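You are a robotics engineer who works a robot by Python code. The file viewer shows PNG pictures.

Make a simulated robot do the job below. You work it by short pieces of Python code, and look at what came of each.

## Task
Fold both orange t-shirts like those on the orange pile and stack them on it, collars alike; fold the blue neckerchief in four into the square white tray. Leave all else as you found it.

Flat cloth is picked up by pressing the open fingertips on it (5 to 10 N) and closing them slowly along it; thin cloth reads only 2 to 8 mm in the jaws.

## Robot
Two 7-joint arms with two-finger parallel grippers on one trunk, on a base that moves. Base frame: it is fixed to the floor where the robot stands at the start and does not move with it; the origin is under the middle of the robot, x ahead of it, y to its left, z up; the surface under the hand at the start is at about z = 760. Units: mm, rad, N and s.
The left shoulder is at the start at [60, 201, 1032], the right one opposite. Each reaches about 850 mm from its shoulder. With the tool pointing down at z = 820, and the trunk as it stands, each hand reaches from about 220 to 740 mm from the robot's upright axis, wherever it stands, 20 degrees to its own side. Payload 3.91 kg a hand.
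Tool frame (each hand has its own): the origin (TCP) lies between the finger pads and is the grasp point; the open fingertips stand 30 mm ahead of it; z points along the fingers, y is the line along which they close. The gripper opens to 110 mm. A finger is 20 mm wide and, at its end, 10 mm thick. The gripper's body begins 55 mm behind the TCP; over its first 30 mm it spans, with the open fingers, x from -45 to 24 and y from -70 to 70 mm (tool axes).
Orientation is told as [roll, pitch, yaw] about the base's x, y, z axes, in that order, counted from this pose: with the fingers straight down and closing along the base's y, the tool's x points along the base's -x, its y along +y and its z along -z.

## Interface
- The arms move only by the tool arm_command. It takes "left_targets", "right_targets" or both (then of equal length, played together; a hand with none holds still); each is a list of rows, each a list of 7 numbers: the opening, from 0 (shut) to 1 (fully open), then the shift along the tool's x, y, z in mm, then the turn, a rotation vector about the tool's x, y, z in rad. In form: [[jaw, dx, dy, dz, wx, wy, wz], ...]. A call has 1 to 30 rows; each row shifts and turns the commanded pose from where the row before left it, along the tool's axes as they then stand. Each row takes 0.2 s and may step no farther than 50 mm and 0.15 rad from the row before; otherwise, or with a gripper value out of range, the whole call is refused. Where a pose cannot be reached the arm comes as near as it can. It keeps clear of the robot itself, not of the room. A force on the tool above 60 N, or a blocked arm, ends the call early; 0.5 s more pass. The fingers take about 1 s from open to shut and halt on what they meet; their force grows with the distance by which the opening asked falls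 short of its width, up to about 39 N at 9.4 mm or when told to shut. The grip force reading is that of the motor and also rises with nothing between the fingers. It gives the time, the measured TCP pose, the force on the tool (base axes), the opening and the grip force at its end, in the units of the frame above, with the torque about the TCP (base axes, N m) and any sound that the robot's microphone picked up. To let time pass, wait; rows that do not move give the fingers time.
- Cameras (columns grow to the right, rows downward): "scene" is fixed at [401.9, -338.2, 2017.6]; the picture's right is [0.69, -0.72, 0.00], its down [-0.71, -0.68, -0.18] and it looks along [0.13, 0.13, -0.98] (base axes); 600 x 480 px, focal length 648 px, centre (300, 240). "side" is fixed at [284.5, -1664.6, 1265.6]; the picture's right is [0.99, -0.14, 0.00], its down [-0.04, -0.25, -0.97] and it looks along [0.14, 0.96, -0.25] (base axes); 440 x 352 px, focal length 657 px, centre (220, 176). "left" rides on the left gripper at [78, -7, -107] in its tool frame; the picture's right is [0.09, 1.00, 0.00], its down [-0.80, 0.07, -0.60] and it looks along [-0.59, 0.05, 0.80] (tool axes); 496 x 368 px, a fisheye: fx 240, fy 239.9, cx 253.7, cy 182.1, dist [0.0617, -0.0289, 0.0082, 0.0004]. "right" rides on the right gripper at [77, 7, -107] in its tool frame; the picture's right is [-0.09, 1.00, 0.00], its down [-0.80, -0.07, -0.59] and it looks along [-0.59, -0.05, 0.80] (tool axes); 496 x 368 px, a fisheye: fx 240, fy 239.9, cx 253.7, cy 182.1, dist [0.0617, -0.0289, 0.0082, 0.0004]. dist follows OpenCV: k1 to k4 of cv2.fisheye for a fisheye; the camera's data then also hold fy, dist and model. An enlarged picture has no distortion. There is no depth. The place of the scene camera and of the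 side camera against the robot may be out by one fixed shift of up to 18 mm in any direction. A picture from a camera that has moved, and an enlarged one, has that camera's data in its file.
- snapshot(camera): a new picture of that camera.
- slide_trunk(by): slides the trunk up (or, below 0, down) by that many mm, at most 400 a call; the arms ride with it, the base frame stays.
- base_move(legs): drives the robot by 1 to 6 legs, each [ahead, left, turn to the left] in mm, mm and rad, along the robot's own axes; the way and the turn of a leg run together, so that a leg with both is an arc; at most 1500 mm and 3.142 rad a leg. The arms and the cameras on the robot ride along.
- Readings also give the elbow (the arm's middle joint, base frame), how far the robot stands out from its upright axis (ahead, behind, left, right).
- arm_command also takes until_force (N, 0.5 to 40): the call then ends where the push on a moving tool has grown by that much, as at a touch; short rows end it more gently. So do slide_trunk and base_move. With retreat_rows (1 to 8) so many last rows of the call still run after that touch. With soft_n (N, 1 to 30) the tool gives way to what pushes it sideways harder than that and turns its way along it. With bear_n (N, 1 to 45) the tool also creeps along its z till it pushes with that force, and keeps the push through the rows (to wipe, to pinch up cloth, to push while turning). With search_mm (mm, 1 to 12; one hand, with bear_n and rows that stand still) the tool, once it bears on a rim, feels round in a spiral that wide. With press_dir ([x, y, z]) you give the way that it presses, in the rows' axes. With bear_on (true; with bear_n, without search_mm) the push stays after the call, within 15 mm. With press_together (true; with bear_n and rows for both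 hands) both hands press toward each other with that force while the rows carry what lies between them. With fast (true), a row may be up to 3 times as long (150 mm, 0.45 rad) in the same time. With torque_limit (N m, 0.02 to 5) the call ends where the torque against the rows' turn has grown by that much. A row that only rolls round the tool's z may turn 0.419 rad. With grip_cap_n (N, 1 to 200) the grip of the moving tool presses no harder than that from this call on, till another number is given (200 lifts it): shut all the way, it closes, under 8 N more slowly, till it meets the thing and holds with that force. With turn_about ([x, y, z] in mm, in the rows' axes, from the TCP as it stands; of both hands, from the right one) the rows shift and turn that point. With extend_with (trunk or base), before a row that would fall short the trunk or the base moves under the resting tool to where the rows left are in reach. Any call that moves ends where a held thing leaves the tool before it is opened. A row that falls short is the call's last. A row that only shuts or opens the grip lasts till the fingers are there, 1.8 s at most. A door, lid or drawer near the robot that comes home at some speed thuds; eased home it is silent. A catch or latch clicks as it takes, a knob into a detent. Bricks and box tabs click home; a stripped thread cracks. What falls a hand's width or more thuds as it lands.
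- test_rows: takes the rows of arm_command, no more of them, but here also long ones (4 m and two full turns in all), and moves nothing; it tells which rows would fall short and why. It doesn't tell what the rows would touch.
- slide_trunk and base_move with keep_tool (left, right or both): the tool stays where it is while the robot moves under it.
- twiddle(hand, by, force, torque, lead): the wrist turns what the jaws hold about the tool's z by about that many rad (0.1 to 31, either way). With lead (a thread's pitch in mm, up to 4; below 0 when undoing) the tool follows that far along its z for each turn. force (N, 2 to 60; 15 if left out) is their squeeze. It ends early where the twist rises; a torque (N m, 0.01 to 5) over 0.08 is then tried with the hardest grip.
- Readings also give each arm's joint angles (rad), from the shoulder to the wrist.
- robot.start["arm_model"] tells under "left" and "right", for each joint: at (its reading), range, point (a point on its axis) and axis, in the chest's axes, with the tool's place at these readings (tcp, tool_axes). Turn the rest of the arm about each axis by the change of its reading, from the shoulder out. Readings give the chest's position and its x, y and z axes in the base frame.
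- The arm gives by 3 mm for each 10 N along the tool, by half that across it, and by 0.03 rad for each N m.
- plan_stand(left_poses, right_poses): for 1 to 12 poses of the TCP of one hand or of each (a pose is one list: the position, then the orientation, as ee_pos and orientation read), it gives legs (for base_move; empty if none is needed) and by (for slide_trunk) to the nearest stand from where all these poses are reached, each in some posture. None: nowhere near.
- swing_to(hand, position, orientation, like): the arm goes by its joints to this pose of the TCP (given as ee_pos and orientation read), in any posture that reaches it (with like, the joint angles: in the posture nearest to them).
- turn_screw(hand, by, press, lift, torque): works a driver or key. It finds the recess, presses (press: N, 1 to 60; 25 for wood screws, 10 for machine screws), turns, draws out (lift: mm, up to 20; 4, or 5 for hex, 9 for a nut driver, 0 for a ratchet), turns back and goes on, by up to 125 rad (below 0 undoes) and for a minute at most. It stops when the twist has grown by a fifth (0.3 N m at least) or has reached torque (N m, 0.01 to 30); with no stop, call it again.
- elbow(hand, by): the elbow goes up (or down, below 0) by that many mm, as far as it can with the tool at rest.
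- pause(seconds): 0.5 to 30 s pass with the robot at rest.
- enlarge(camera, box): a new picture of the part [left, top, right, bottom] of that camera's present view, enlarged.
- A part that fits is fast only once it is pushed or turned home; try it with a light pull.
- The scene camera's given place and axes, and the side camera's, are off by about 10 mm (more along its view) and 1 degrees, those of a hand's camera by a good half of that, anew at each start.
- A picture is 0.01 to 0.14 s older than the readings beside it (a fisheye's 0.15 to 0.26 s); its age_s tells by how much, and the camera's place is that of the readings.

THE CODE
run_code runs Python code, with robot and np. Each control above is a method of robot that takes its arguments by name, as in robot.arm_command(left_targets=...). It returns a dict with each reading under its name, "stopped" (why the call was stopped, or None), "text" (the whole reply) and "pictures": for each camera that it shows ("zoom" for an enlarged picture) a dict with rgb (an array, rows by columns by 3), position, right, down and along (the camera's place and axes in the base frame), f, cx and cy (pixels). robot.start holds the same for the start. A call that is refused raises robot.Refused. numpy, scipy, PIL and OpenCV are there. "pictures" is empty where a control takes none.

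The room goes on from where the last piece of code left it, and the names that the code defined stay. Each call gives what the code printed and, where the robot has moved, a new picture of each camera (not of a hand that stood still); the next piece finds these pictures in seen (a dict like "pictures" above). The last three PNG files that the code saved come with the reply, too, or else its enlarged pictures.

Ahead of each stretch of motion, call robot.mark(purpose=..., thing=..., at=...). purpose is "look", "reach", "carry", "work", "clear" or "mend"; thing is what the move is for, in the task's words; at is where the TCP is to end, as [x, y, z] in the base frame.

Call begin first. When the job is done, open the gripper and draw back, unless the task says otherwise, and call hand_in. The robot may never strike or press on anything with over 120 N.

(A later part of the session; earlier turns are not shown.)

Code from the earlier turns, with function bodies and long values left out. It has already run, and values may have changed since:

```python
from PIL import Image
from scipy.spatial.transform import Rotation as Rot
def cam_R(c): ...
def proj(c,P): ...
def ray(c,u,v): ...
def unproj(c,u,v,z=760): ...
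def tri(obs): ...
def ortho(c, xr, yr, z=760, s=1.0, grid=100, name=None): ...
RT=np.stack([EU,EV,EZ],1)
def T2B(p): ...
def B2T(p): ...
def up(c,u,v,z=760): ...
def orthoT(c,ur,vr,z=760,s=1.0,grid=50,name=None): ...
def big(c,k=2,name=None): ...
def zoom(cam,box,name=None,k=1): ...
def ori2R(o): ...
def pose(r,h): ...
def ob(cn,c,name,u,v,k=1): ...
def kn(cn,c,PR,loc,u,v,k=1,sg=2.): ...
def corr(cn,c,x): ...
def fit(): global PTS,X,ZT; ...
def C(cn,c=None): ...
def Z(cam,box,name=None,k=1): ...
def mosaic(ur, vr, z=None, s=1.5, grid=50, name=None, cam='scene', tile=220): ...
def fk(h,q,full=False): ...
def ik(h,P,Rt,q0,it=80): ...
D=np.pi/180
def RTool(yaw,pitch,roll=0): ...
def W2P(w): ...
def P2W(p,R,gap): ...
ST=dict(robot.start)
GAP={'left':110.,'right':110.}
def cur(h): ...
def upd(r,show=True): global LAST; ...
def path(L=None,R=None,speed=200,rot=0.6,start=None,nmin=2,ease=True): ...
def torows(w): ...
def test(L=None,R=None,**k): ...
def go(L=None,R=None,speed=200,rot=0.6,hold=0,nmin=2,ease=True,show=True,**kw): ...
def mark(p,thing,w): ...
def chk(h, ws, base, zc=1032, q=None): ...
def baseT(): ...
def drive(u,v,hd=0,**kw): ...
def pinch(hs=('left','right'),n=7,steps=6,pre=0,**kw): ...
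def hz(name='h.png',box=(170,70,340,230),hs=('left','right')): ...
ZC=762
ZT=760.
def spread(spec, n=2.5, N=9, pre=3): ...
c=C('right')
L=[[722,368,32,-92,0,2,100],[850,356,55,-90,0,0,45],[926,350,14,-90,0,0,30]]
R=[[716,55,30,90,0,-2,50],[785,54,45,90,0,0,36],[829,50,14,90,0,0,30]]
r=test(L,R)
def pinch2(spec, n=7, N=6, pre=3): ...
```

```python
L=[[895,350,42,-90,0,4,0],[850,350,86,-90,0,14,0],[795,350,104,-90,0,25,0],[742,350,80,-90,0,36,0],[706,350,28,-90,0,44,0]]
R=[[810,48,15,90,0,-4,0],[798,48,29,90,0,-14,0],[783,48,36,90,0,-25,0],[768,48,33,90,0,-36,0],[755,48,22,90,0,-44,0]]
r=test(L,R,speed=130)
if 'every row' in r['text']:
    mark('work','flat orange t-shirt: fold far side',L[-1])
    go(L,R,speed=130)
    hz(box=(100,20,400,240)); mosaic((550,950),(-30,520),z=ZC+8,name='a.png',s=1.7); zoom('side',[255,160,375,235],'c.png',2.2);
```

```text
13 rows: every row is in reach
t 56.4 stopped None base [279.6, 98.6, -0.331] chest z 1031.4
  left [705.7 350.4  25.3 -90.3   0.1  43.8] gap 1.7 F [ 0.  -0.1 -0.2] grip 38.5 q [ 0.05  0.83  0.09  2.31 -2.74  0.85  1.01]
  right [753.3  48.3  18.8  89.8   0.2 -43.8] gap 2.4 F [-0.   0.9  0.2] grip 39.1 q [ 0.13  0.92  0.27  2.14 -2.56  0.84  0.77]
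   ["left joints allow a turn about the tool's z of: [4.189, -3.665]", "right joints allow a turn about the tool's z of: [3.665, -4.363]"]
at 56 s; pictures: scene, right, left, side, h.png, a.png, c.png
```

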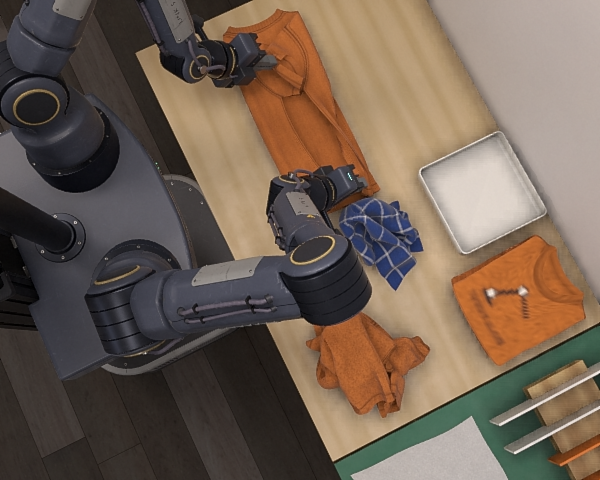

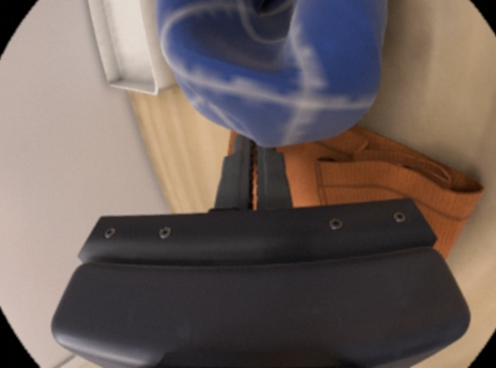

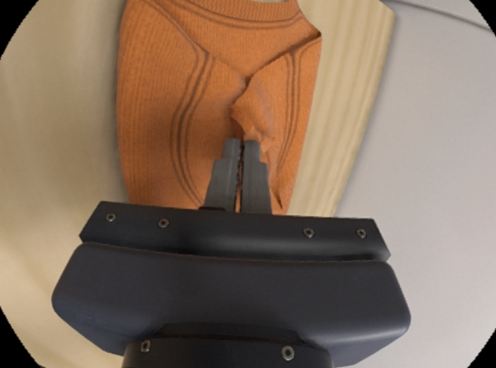

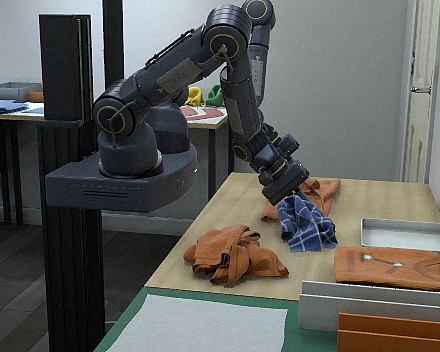

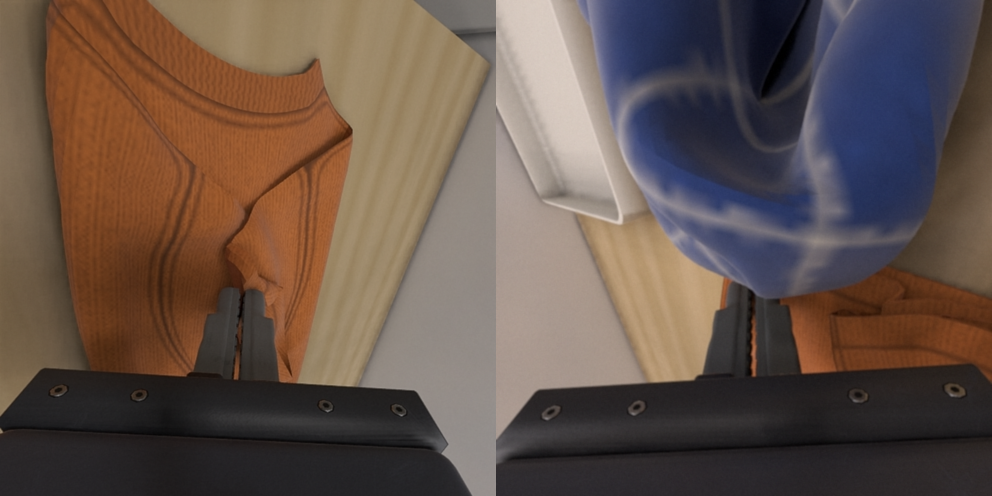

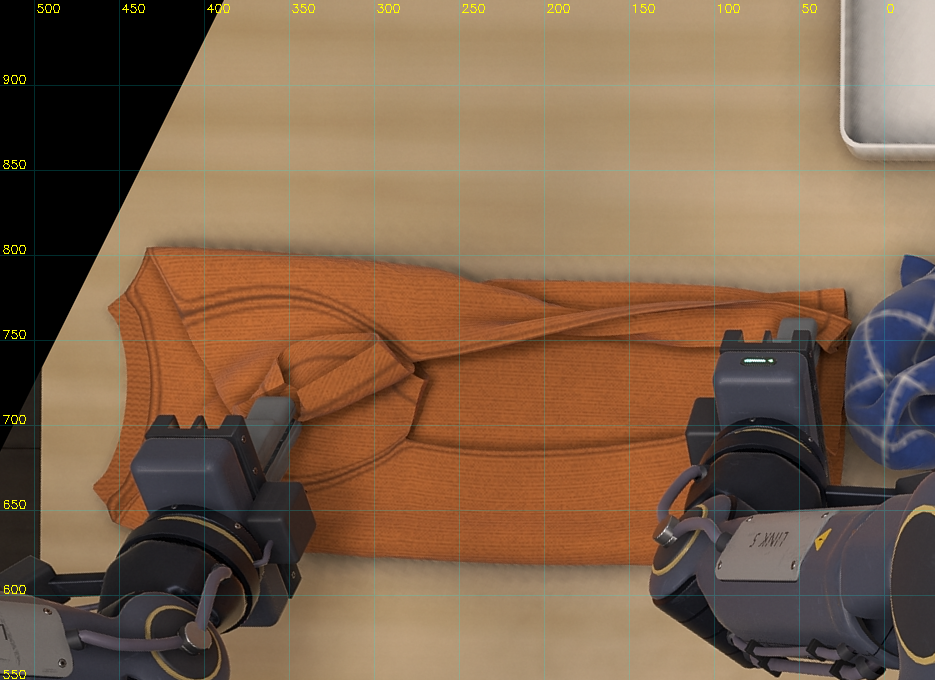

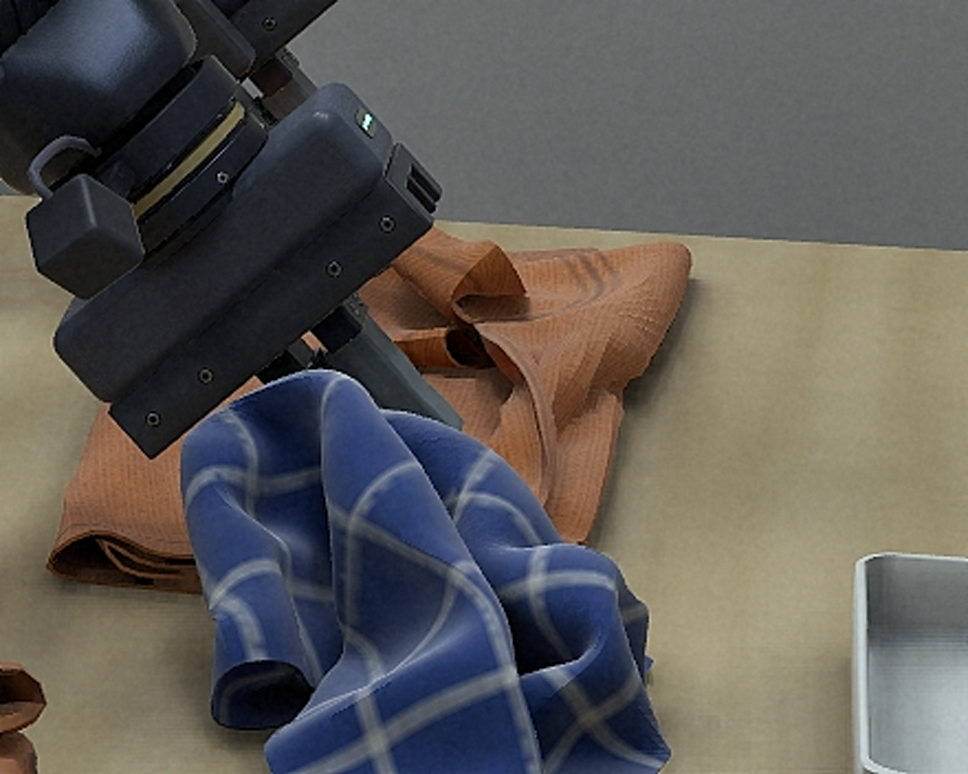

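```python
mark('clear','flat orange t-shirt',[640,352,70,-90,0,25,26])
L=[[696,352,24,-90,0,44,0],[690,352,28,-90,0,40,24]];R=[[749,49,18,90,0,-42,0],[744,49,22,90,0,-38,24]]
go(L,R,speed=80,hold=1,show=False)
L=[[668,354,30,-90,0,30,24],[640,365,75,-90,0,15,30]];R=[[722,52,25,90,0,-28,24],[690,95,80,90,0,-10,30]]
go(L,R,speed=150)
hz(box=(100,20,400,240)); mosaic((550,950),(-30,520),z=ZC+6,name='a.png',s=1.7); zoom('side',[255,160,375,235],'c.png',2.2);
```

```text
t 60.4 stopped None base [279.6, 98.6, -0.333] chest z 1031.6
  left [640.1 364.4  75.1 -90.    0.1  15.1] gap 29.2 F [ 0.1  0.  -0.1] grip 0.1 q [-0.24  0.47 -0.14  2.23 -0.98  0.36 -0.59]
  right [689.4  95.4  79.7  89.9  -0.2  -9.8] gap 28.2 F [ 0.2  0.3 -0.6] grip 0.0 q [-0.05  0.7   0.35  1.92 -0.98  0.76 -0.48]
   ["left joints allow a turn about the tool's z of: [2.618, -5.585]", "right joints allow a turn about the tool's z of: [5.236, -2.618]"]
at 60 s; pictures: scene, right, left, side, h.png, a.png, c.png
```

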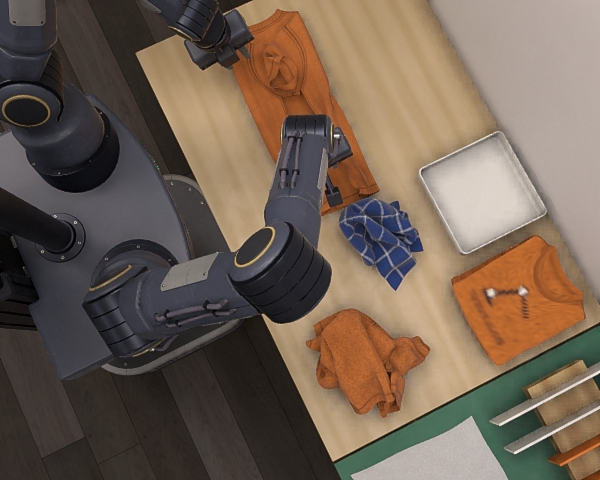

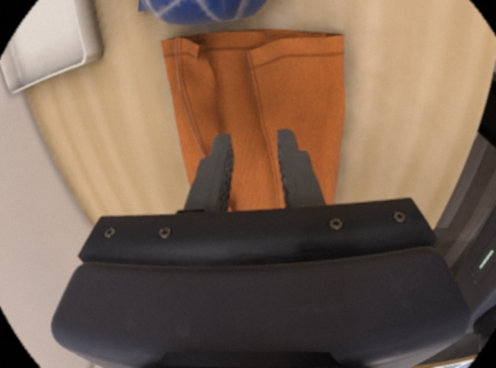

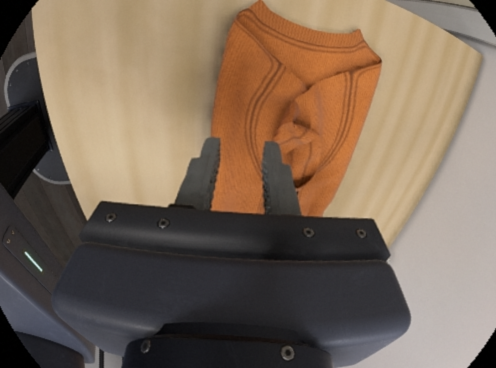

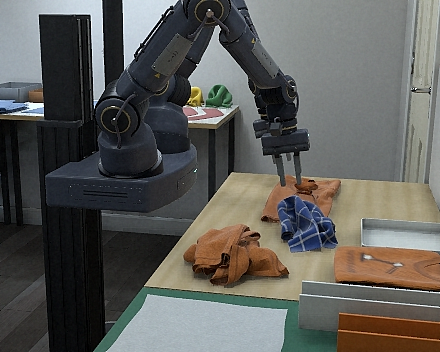

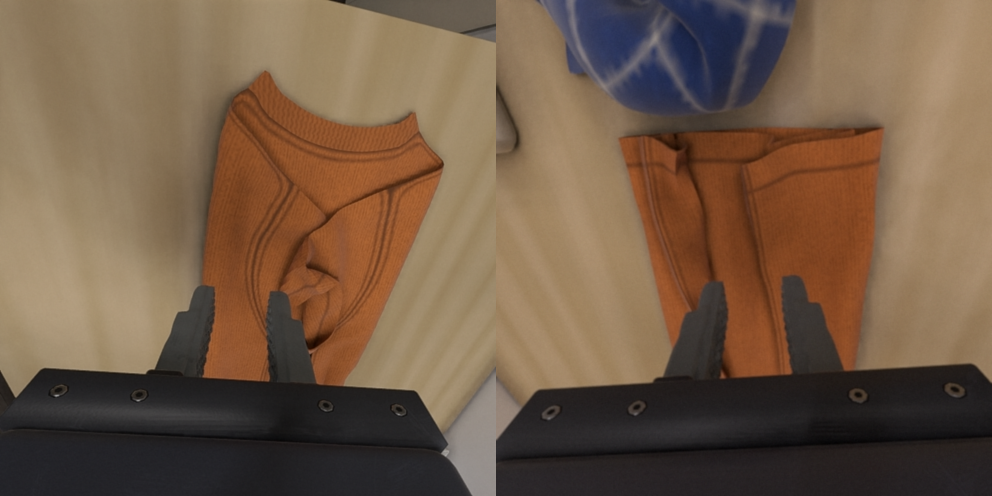

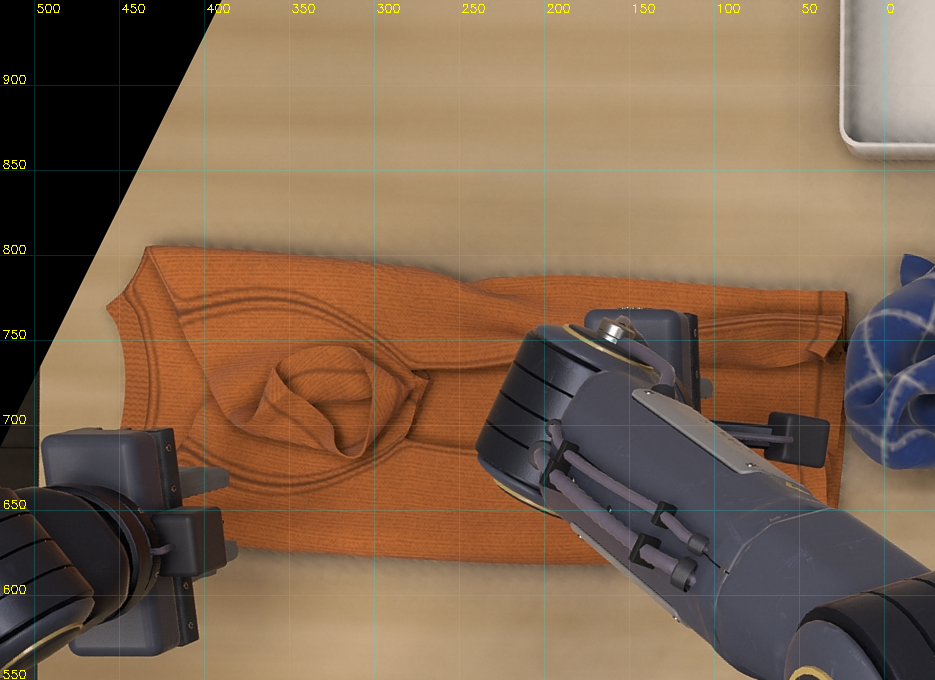

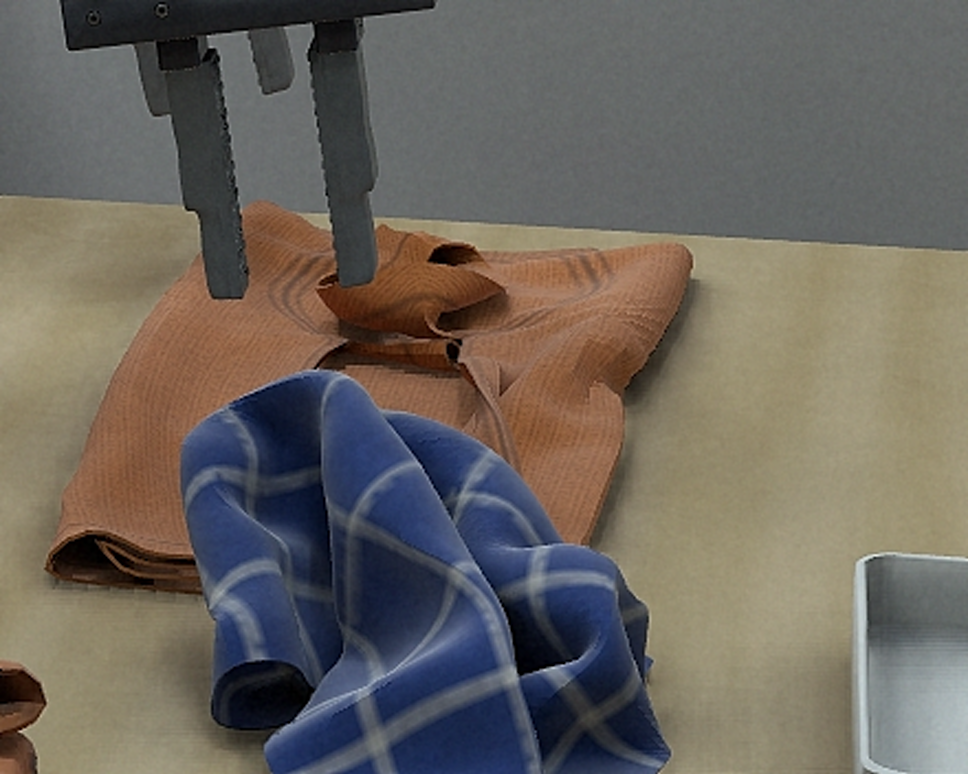

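```python
zz=Z('scene',[245,35,315,105],'a.png',1.7)
zoom('left',(260,70,350,210),'b.png',2);
```

```text
at 60 s; pictures: a.png, b.png
```

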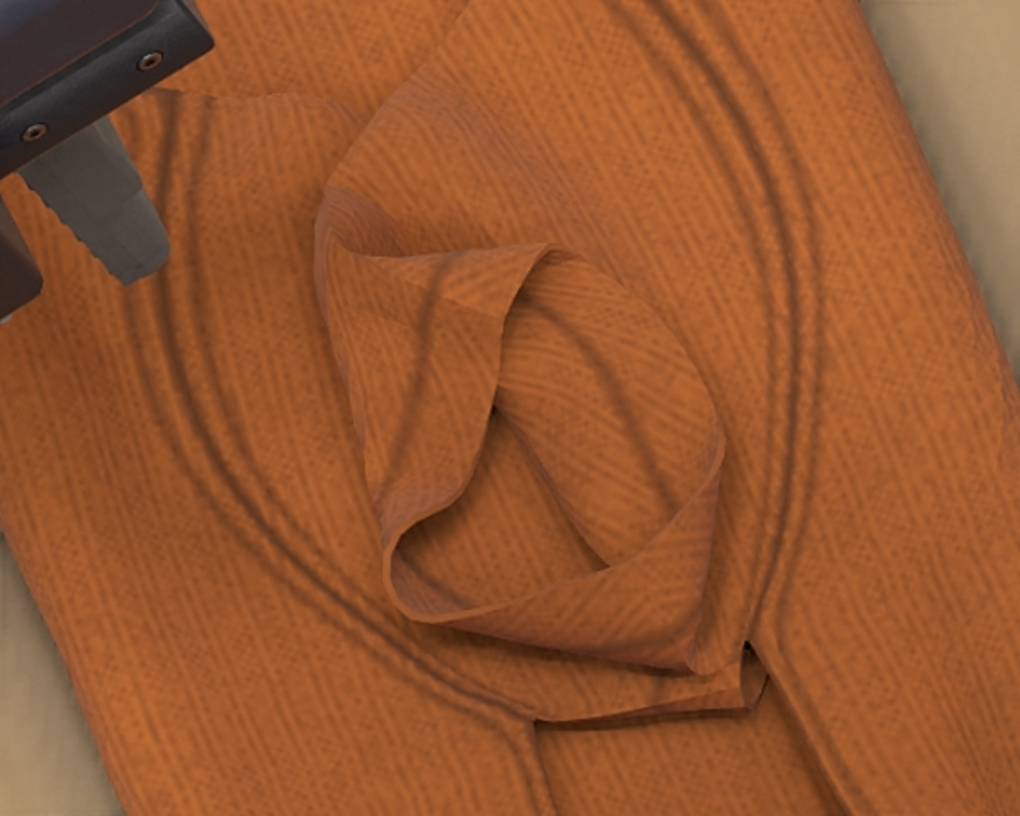

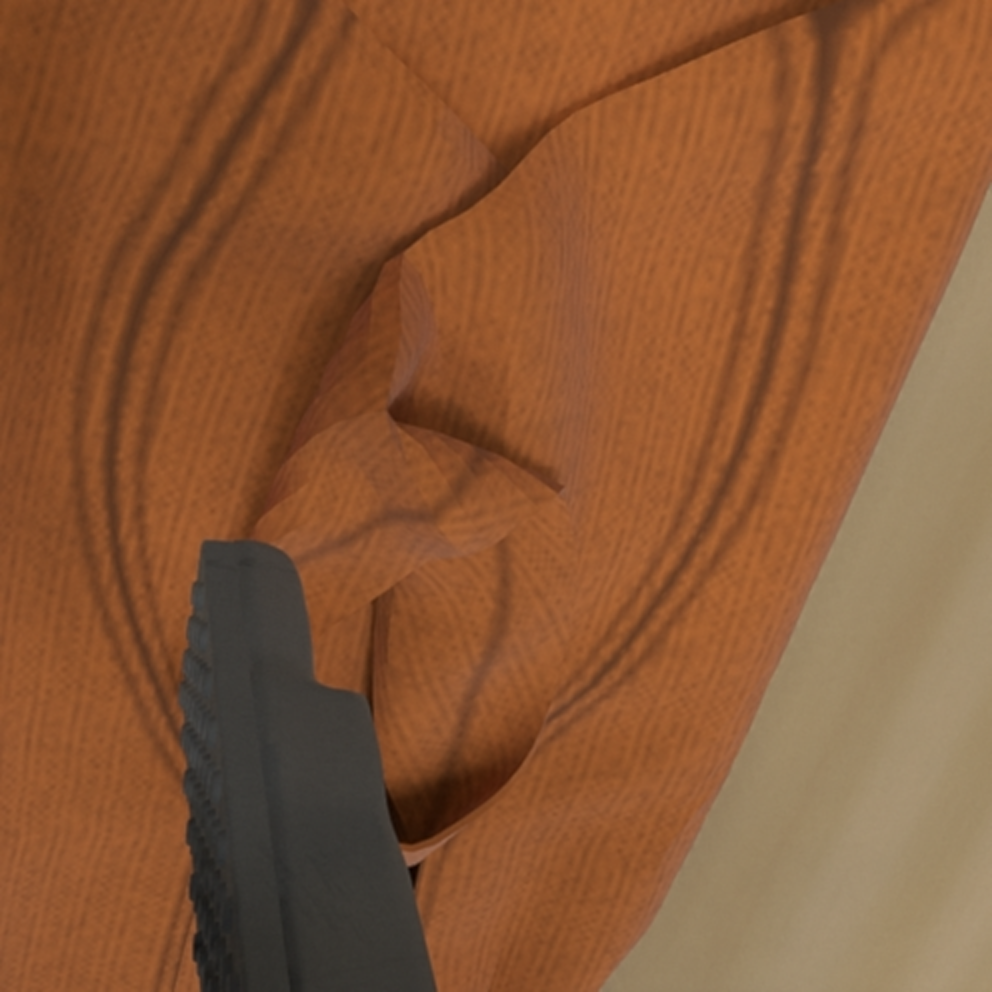

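```python
L=[[735,350,62,-90,0,2,12],[777,343,36,-90,0,-4.5,0],[772,342,8,-90,0,-4.5,0]]
mark('mend','flat orange t-shirt: smooth the far sleeve',L[-1])
go(L=L,speed=160,show=False)
j=0.0
r=upd(robot.arm_command(left_targets=[[0,0,0,0,0,0,0]]*4,bear_n=4))
```

```text
t 63.8 stopped None base [279.6, 98.6, -0.331] chest z 1031.6
  left [771.7 342.3   6.3 -90.2  -0.1  -4.4] gap 0.0 F [0.6 0.4 4.2] grip 30.4 q [ 0.01  1.    0.12  1.4  -0.57  0.94 -1.12]
  right [689.2  95.9  80.2  89.9  -0.2  -9.8] gap 28.2 F [ 0.2  0.3 -0.3] grip 0.1 q [-0.05  0.7   0.35  1.92 -0.98  0.76 -0.48]
   ["left joints allow a turn about the tool's z of: [2.094, -5.061]"]
at 64 s; pictures: scene, left, side
```

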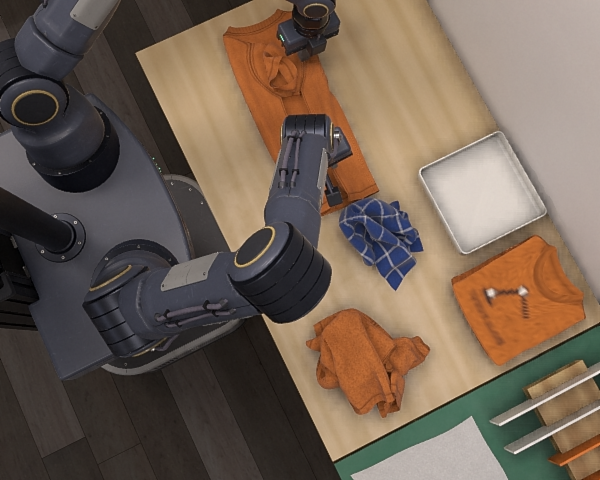

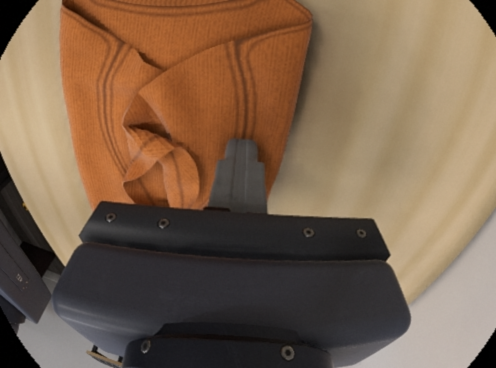

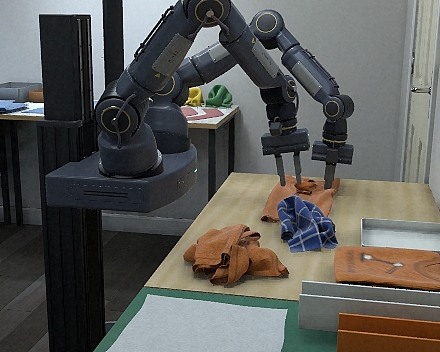

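```python
def spread2(spec,N=8):
    rows={}
    for h,(g,sg) in spec.items():
        g0=GAP[h]; gs=np.linspace(g0,g,N+1)[1:]; dy=sg*(g-g0)/2/N
        rows[h+'_targets']=[[float(gs[min(i,N-1)]/110),0,float(dy) if i>0 else 0.3*sg,0,0,0,0] for i in range(N+1)]
    r=robot.arm_command(**rows)
    for h in spec: GAP[h]=spec[h][0]
    return upd(r)
spread2({'left':(108,-1)})
zoom('left',(100,20,400,240),'b.png',1.8); zoom('side',[255,160,375,235],'c.png',2.2);
```

```text
t 66.7 stopped None base [279.6, 98.6, -0.331] chest z 1031.6
  left [717.8 342.3  10.3 -90.2  -0.2  -4.2] gap 108.1 F [1.1 0.2 2.8] grip 0.4 q [-0.01  0.88  0.1   1.64 -0.6   0.82 -1.03]
  right [689.3  96.   80.2  89.9  -0.2  -9.8] gap 28.2 F [ 0.2  0.3 -0.5] grip 0.1 q [-0.05  0.7   0.35  1.92 -0.98  0.76 -0.48]
   ["left joints allow a turn about the tool's z of: [2.269, -5.236]"]
at 67 s; pictures: scene, left, side, b.png, c.png
```

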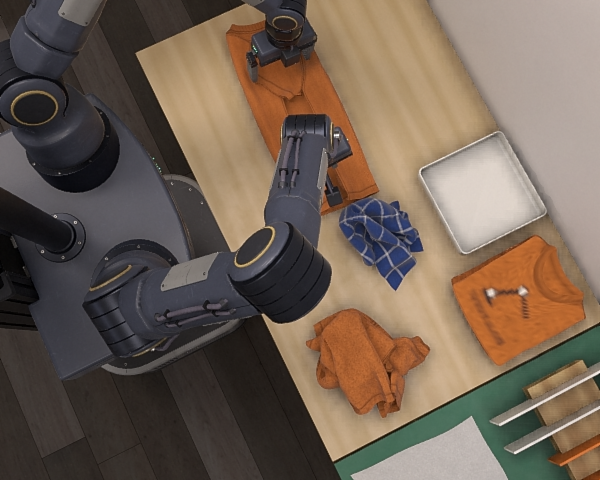

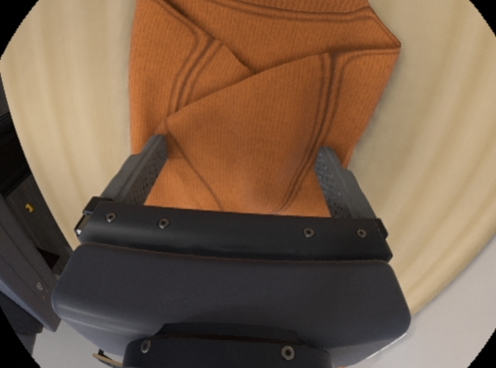

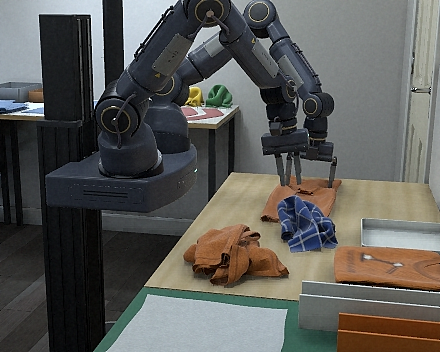

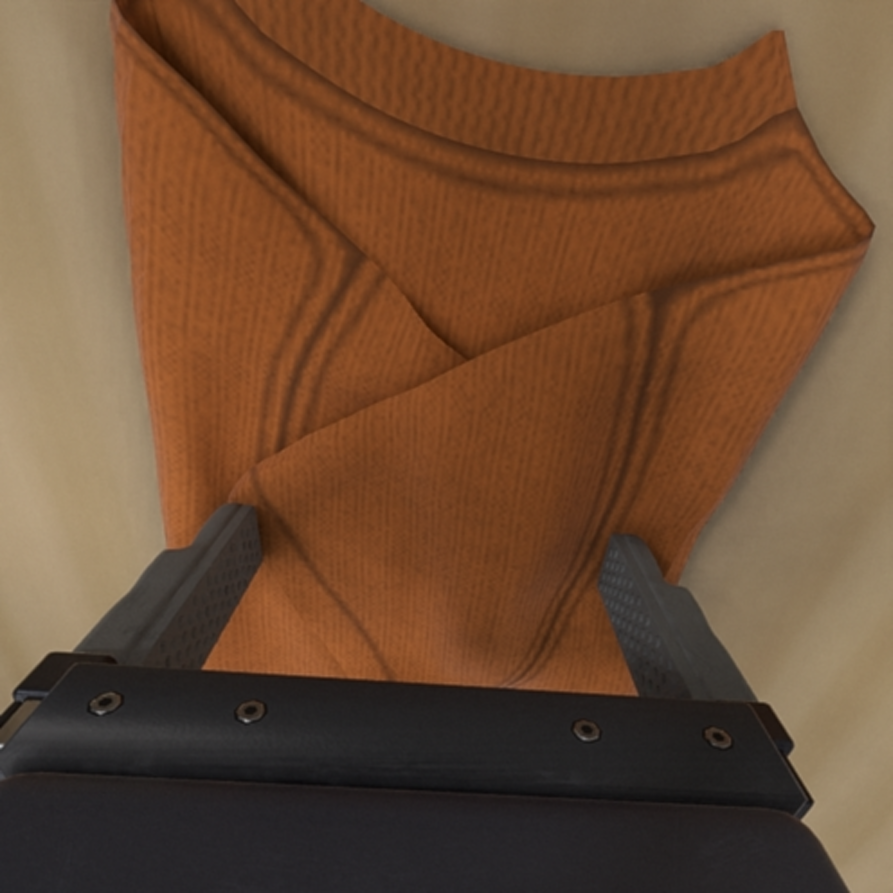

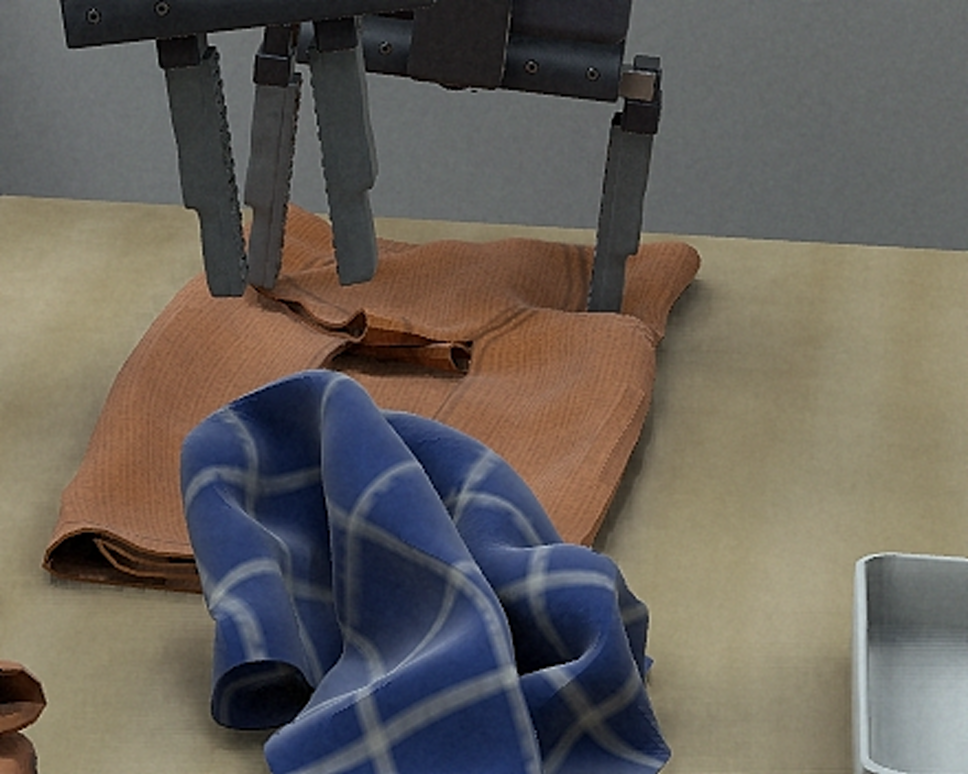

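```python
mosaic((550,950),(-30,520),z=ZC+6,name='a.png',s=1.7)
orthoT(C('right'),(580,840),(0,260),z=768,s=3,name='b.png',grid=20)
orthoT(C('left'),(580,840),(260,520),z=768,s=3,name='c.png',grid=20);
```

```text
at 67 s; pictures: a.png, b.png, c.png
```

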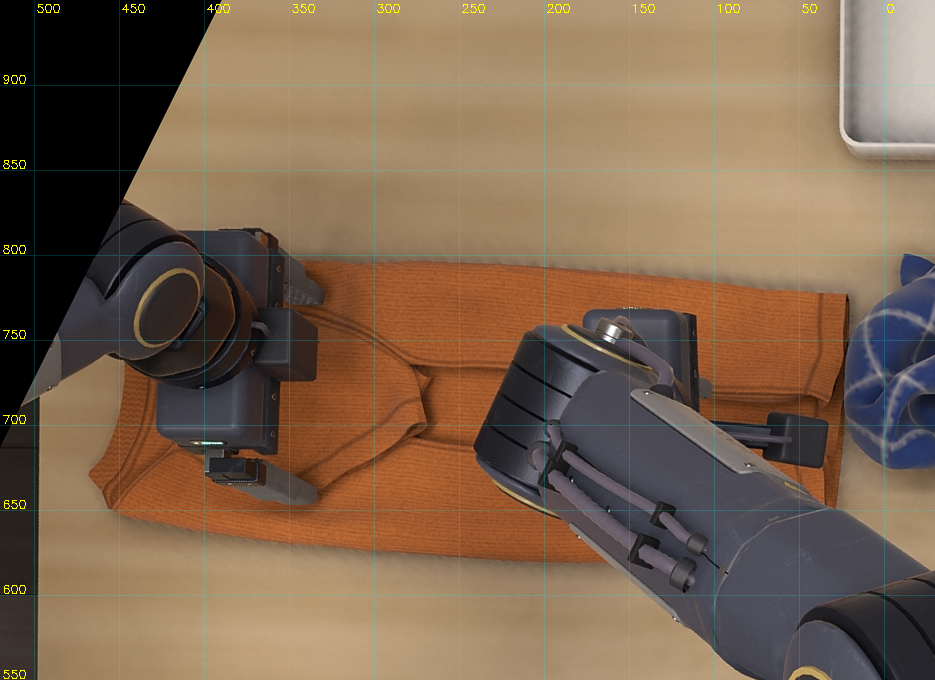

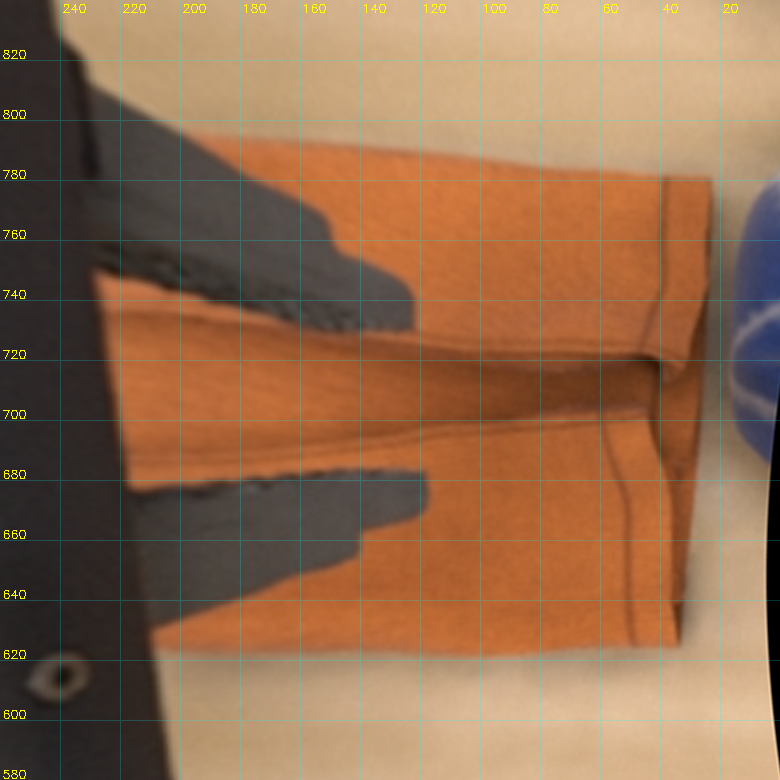

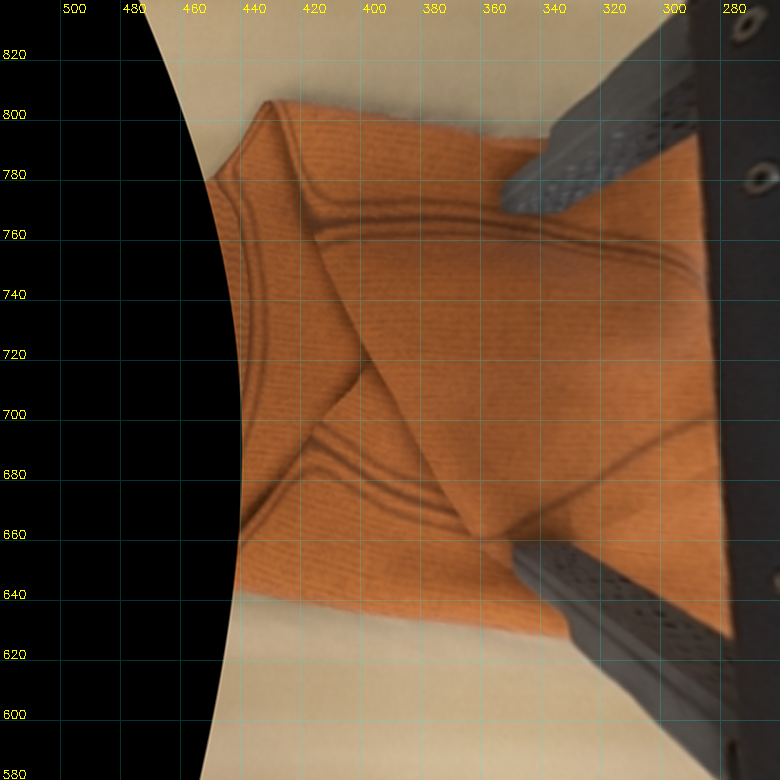

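```python
def Wx(u,v,h,yaw,pitch,lean,gap,axis_yaw=0):
    # tool (yaw,pitch), then leaned about the level axis 'axis_yaw' (0 = u axis); lean>0 tips the body toward +v
    ax=Rot.from_euler('z',axis_yaw*D).apply([1,0,0])
    M=Rot.from_rotvec(-ax*lean*D).as_matrix()@Rot.from_euler('z',yaw*D).as_matrix()@Rot.from_euler('y',-pitch*D).as_matrix()
    a=Rot.from_matrix(M).as_euler('ZYX')/D
    a[0]+=360*np.round((yaw-a[0])/360)
    return [u,v,h,a[0],-a[1],a[2],gap]
L1=[[722,335,45,-84,0,-3,100],[770,200,85,-38,-6,0,60],[758,49,20,0,-8,0,34]]
R1=[[672,80,82,70,6,-6,30],[650,62,70,28,20,0,34],[655,59,22,0,26,0,34]]
test(L1,R1)
L2=[Wx(757,65,6,0,-8,0,0),Wx(759,95,70,0,-8,2,0),Wx(762,160,135,0,-8,6,0),Wx(768,245,160,0,-8,10,0),Wx(774,330,130,0,-8,15,0),Wx(780,404,34,0,-8,20,0)]
R2=[Wx(655,75,8,0,26,0,0),Wx(657,103,68,0,26,2,0),Wx(660,166,130,0,26,6,0),Wx(666,248,153,0,26,10,0),Wx(672,330,125,0,26,15,0),Wx(678,404,34,0,26,20,0)]
test(L1+L2,R1+R2);
```

```text
17 rows: every row is in reach
30 rows: every row is in reach
at 67 s; pictures: scene, side
```

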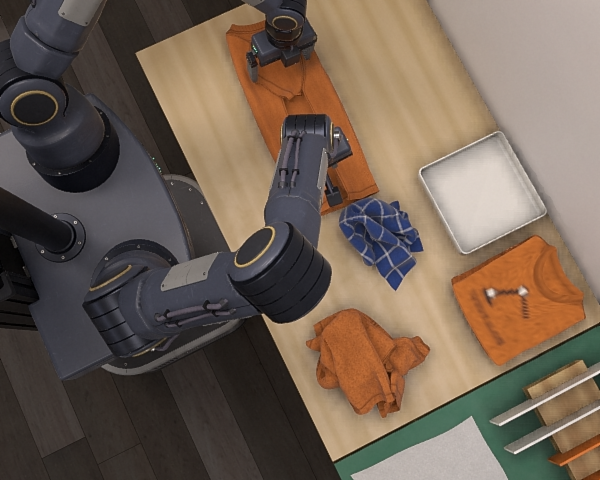

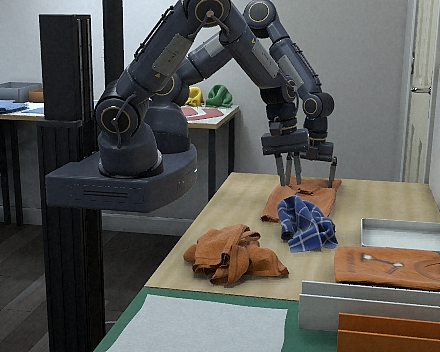

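```python
from scipy.spatial import cKDTree
def boxpts(x,y,z,st=8):
    g=[np.linspace(a,b,max(2,int(np.ceil((b-a)/st))+1)) for a,b in (x,y,z)]; return np.array(np.meshgrid(*g)).reshape(3,-1).T
def cylpts(r,z0,z1):
    return np.array([[r*np.cos(a),r*np.sin(a),z] for z in np.arange(z0,z1+1,8) for a in np.linspace(0,2*np.pi,28,endpoint=False)])
def handpts(h,gap):
    g=gap/2; sy=-7 if h=='left' else 7
    return np.vstack([boxpts((-10,10),(g,g+10),(5,30)),boxpts((-10,10),(-g-10,-g),(5,30)),boxpts((-12,12),(g,g+15),(-55,5)),boxpts((-12,12),(-g-15,-g),(-55,5)),
      boxpts((-24,24),(-55,55),(-100,-50)),boxpts((-45,-24),(-22,22),(-100,-60)),cylpts(35,-135,-100),cylpts(48,-250,-135),boxpts((68,104),(sy-15,sy+15),(-135,-98))])
def clear(L,R,start=None,base=None,**k):
    P=path(L,R,start=start,**k); b=baseT() if base is None else base; Rb=RT@Rot.from_euler('z',b[2]*D).as_matrix(); o=T2B([b[0],b[1],ST['chest position'][2]])
    q={h:np.array(ST[h+'_joint angles']) for h in ('left','right')}; out=[]
    n=len(next(iter(P.values())))
    for i in range(n):
        pts={};fa={};er=0;low=1e9;wall=0
        for h in ('left','right'):
            w=P[h][i] if h in P else cur(h); p,R_=W2P(w); pts[h]=handpts(h,w[6])@R_.T+p
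            q[h],e1,e2=ik(h,Rb.T@(p-o),Rb.T@R_,q[h]); er=max(er,e1); J=fk(h,q[h],True)[2]@Rb.T+o
            fa[h]=np.vstack([np.linspace(J[3],J[5],20),np.linspace(J[1],J[3],20)]); t=B2T(pts[h]); low=min(low,t[-800:,2].min()-ZT); wall=max(wall,t[:,0].max())
        d=cKDTree(pts['left']).query(pts['right'])[0].min()
        d2=min(cKDTree(pts['left']).query(fa['right'])[0].min()-45,cKDTree(pts['right']).query(fa['left'])[0].min()-45,cKDTree(fa['left']).query(fa['right'])[0].min()-95)
        out.append([d,d2,er,low,wall])
    out=np.array(out); print('hand-hand',out[:,0].round().astype(int)); print('arms',out[:,1].round().astype(int)); print('ik err',out[:,2].max().round(),'lowest body',out[:,3].min().round(),'max u',out[:,4].max().round())
clear(L1+L2,R1+R2)
```

```text
hand-hand [155 161 169 173 174 171 159 145 134 127 121 107  92  83  60  39  34  32  32  33  33  34  34  35  35  35  34  34  33  33  32]
arms [163 167 176 184 191 191 187 182 177 173 169 162 149 129 103  87  61  38  47  64  65  58  50  41  33  29  29  23  16  12  11]
ik err 0.0 lowest body 84.0 max u 867.0
at 67 s; pictures: none, as the robot has not moved
```

```python
mark('reach','flat orange t-shirt: hem',[758,49,5,0,-8,0,34])
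go(L1,R1,speed=200,rot=0.7)
hz(box=(130,50,370,230))
for h in ('left','right'):
    c=C(h); im=orthoT(c,(600,820),(-20,140),z=766,s=3,grid=20)
    Image.fromarray(im).save(h+'.png')
```

```text
t 71.0 stopped None base [279.6, 98.6, -0.331] chest z 1031.8
  left [758.8  50.2  18.9   0.   -8.4   0.2] gap 33.7 F [0.1 0.3 0.1] grip 0.1 q [-0.6   1.43 -0.1   0.78 -0.12  1.26  0.64]
  right [655.4  58.   21.8   0.   25.9   0.4] gap 34.3 F [ 0.2  0.1 -0.1] grip 0.0 q [-0.95  1.01 -0.85  2.29 -0.67 -0.31  1.09]
   ["left joints allow a turn about the tool's z of: [3.84, -1.92]", "right joints allow a turn about the tool's z of: [5.061, -1.571]"]
at 71 s; pictures: scene, right, left, side, h.png, left.png, right.png
```

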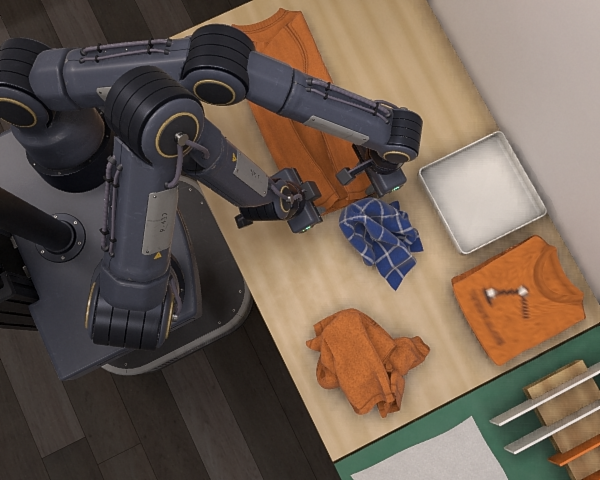

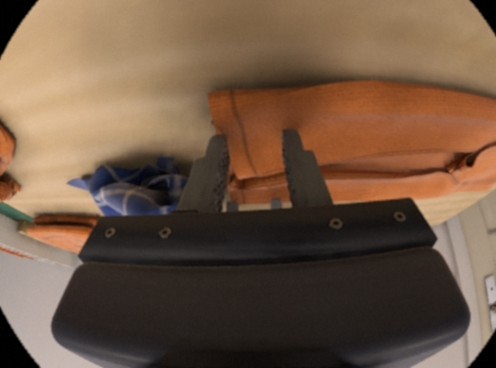

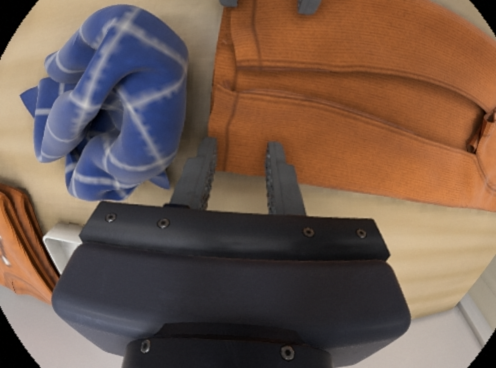

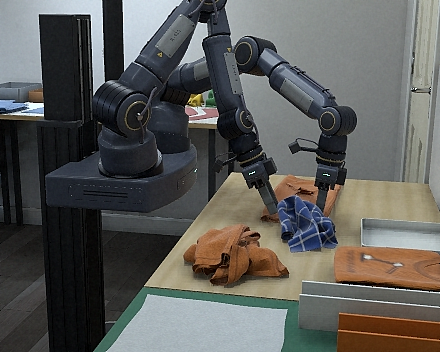

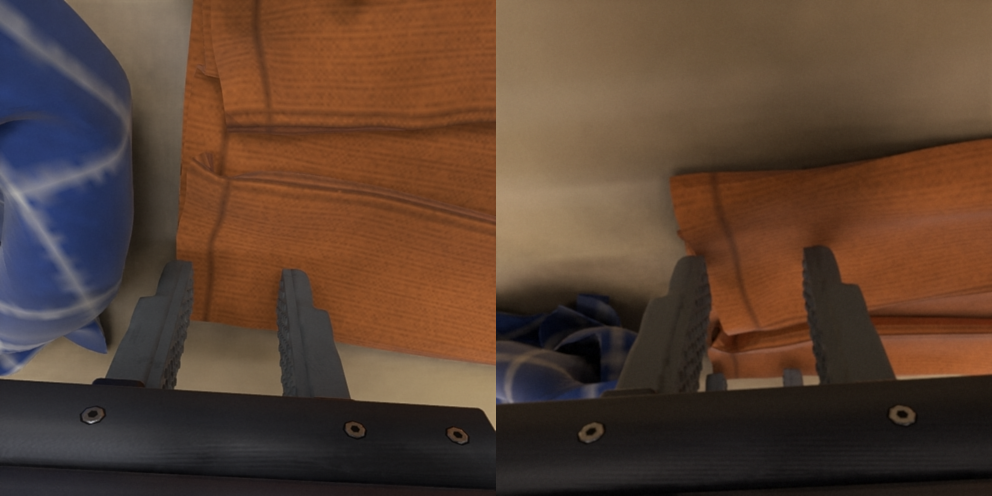

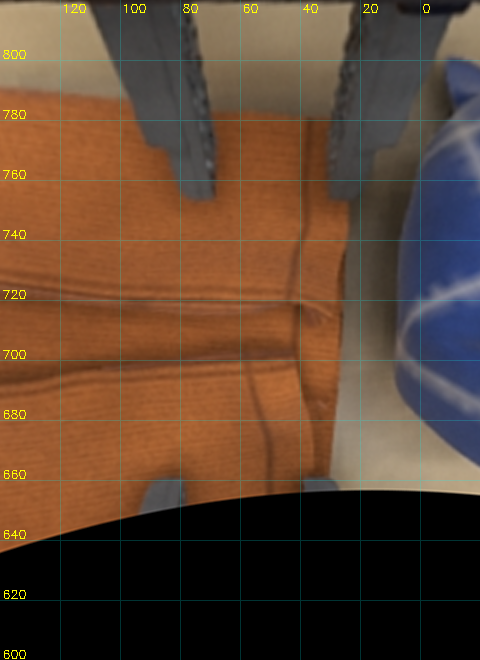

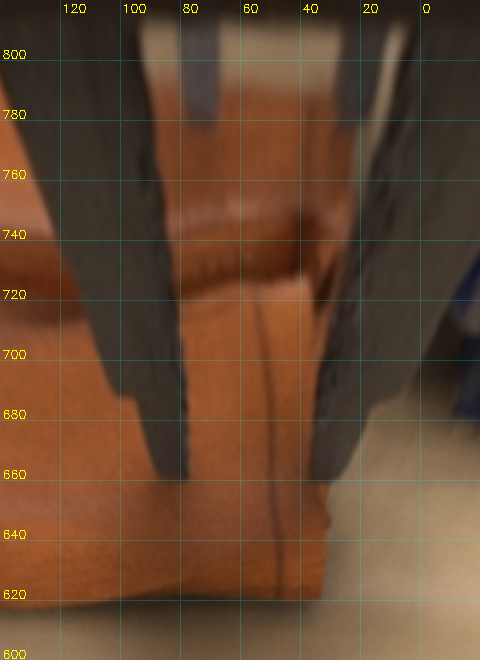

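```python
go(L=[[756,51,6.5,0,-8,0,34]],R=[[657,60,10.5,0,26,0,34]],speed=60,show=False)
mark('work','flat orange t-shirt: pinch hem',[757,66,5,0,-8,0,0])
pinch2({'left':1,'right':1},n=8)
hz(box=(150,60,350,230))
```

```text
t 75.2 stopped None base [279.6, 98.6, -0.333] chest z 1031.9
  left [755.2  64.1   5.    0.   -7.7  -0.7] gap 3.4 F [ 0.1 -2.   7.5] grip 38.9 q [-0.58  1.4  -0.11  0.88 -0.12  1.16  0.63]
  right [659.7  74.4   8.2  -0.4  26.1  -0.2] gap 3.1 F [ 0.1 -2.1  8.3] grip 28.2 q [-0.97  1.08 -0.82  2.25 -0.59 -0.3   1.11]
   ["left joints allow a turn about the tool's z of: [3.84, -1.222]", "right joints allow a turn about the tool's z of: [5.061, -1.222]"]
at 75 s; pictures: scene, right, left, side, h.png
```

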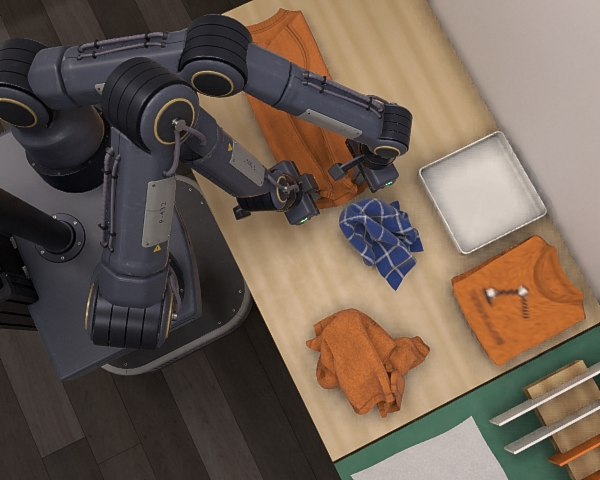

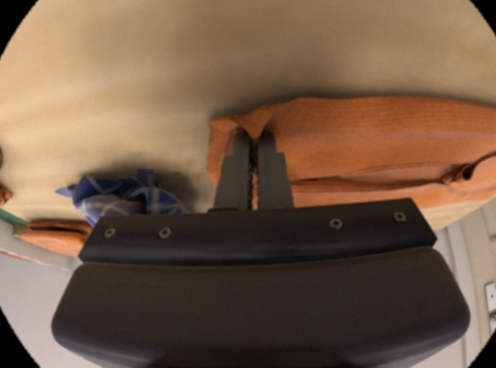

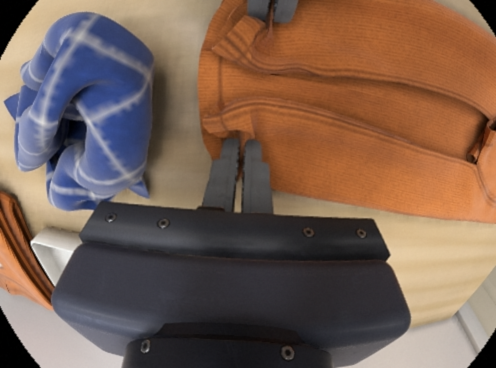

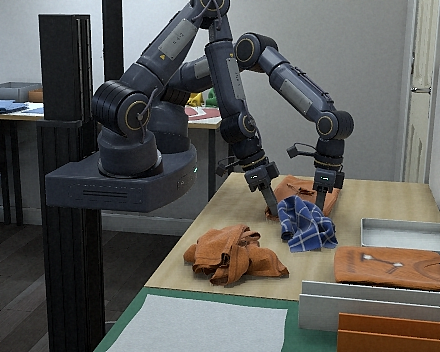

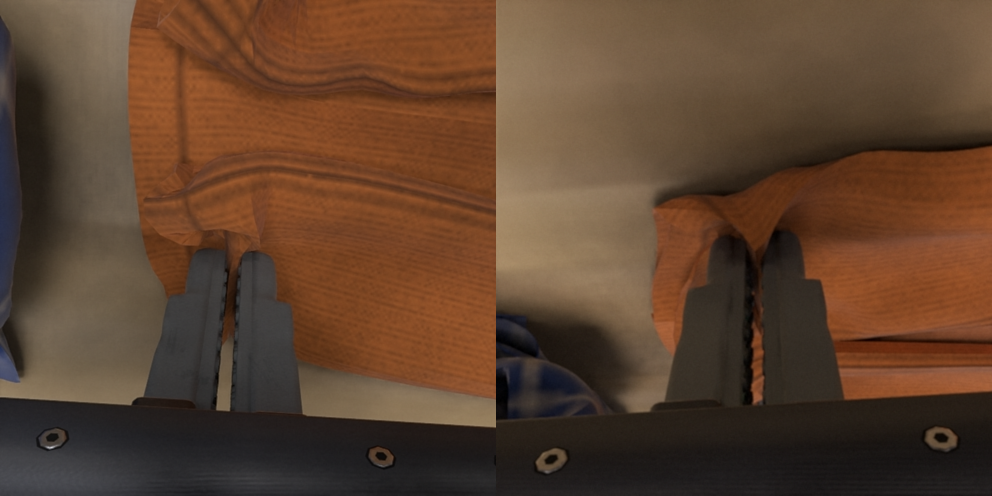

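```python
L2=[Wx(759,92,66,0,-8,2,0),Wx(763,158,132,0,-8,6,0),Wx(769,240,160,0,-8,10,0)]
R2=[Wx(659,100,64,0,27,2,0),Wx(660,164,128,0,28,6,0),Wx(666,243,154,0,28,10,0)]
r=test(L2,R2,speed=140)
if 'every row' in r['text']:
    mark('work','flat orange t-shirt: fold in half',Wx(780,404,34,0,-8,20,0))
    go(L2,R2,speed=140)
    hz(box=(60,0,440,260)); zoom('side',[230,100,400,236],'c.png',2.2);
```

```text
11 rows: every row is in reach
t 78.6 stopped None base [279.6, 98.6, -0.331] chest z 1031.5
  left [769.1 240.3 157.1  -1.5  -8.   -9.7] gap 3.4 F [-0.3  0.1  0. ] grip 39.2 q [-0.32  0.85 -0.08  1.23 -0.09  1.25  0.3 ]
  right [665.3 245.9 150.3   5.6  27.5 -11.3] gap 3.1 F [ 0.9  0.3 -0.3] grip 27.2 q [-1.28  0.86 -0.56  1.81 -0.47  0.66  1.13]
   ["left joints allow a turn about the tool's z of: [3.665, -2.967]", "right joints allow a turn about the tool's z of: [2.618, -4.538]"]
at 79 s; pictures: scene, right, left, side, h.png, c.png
```

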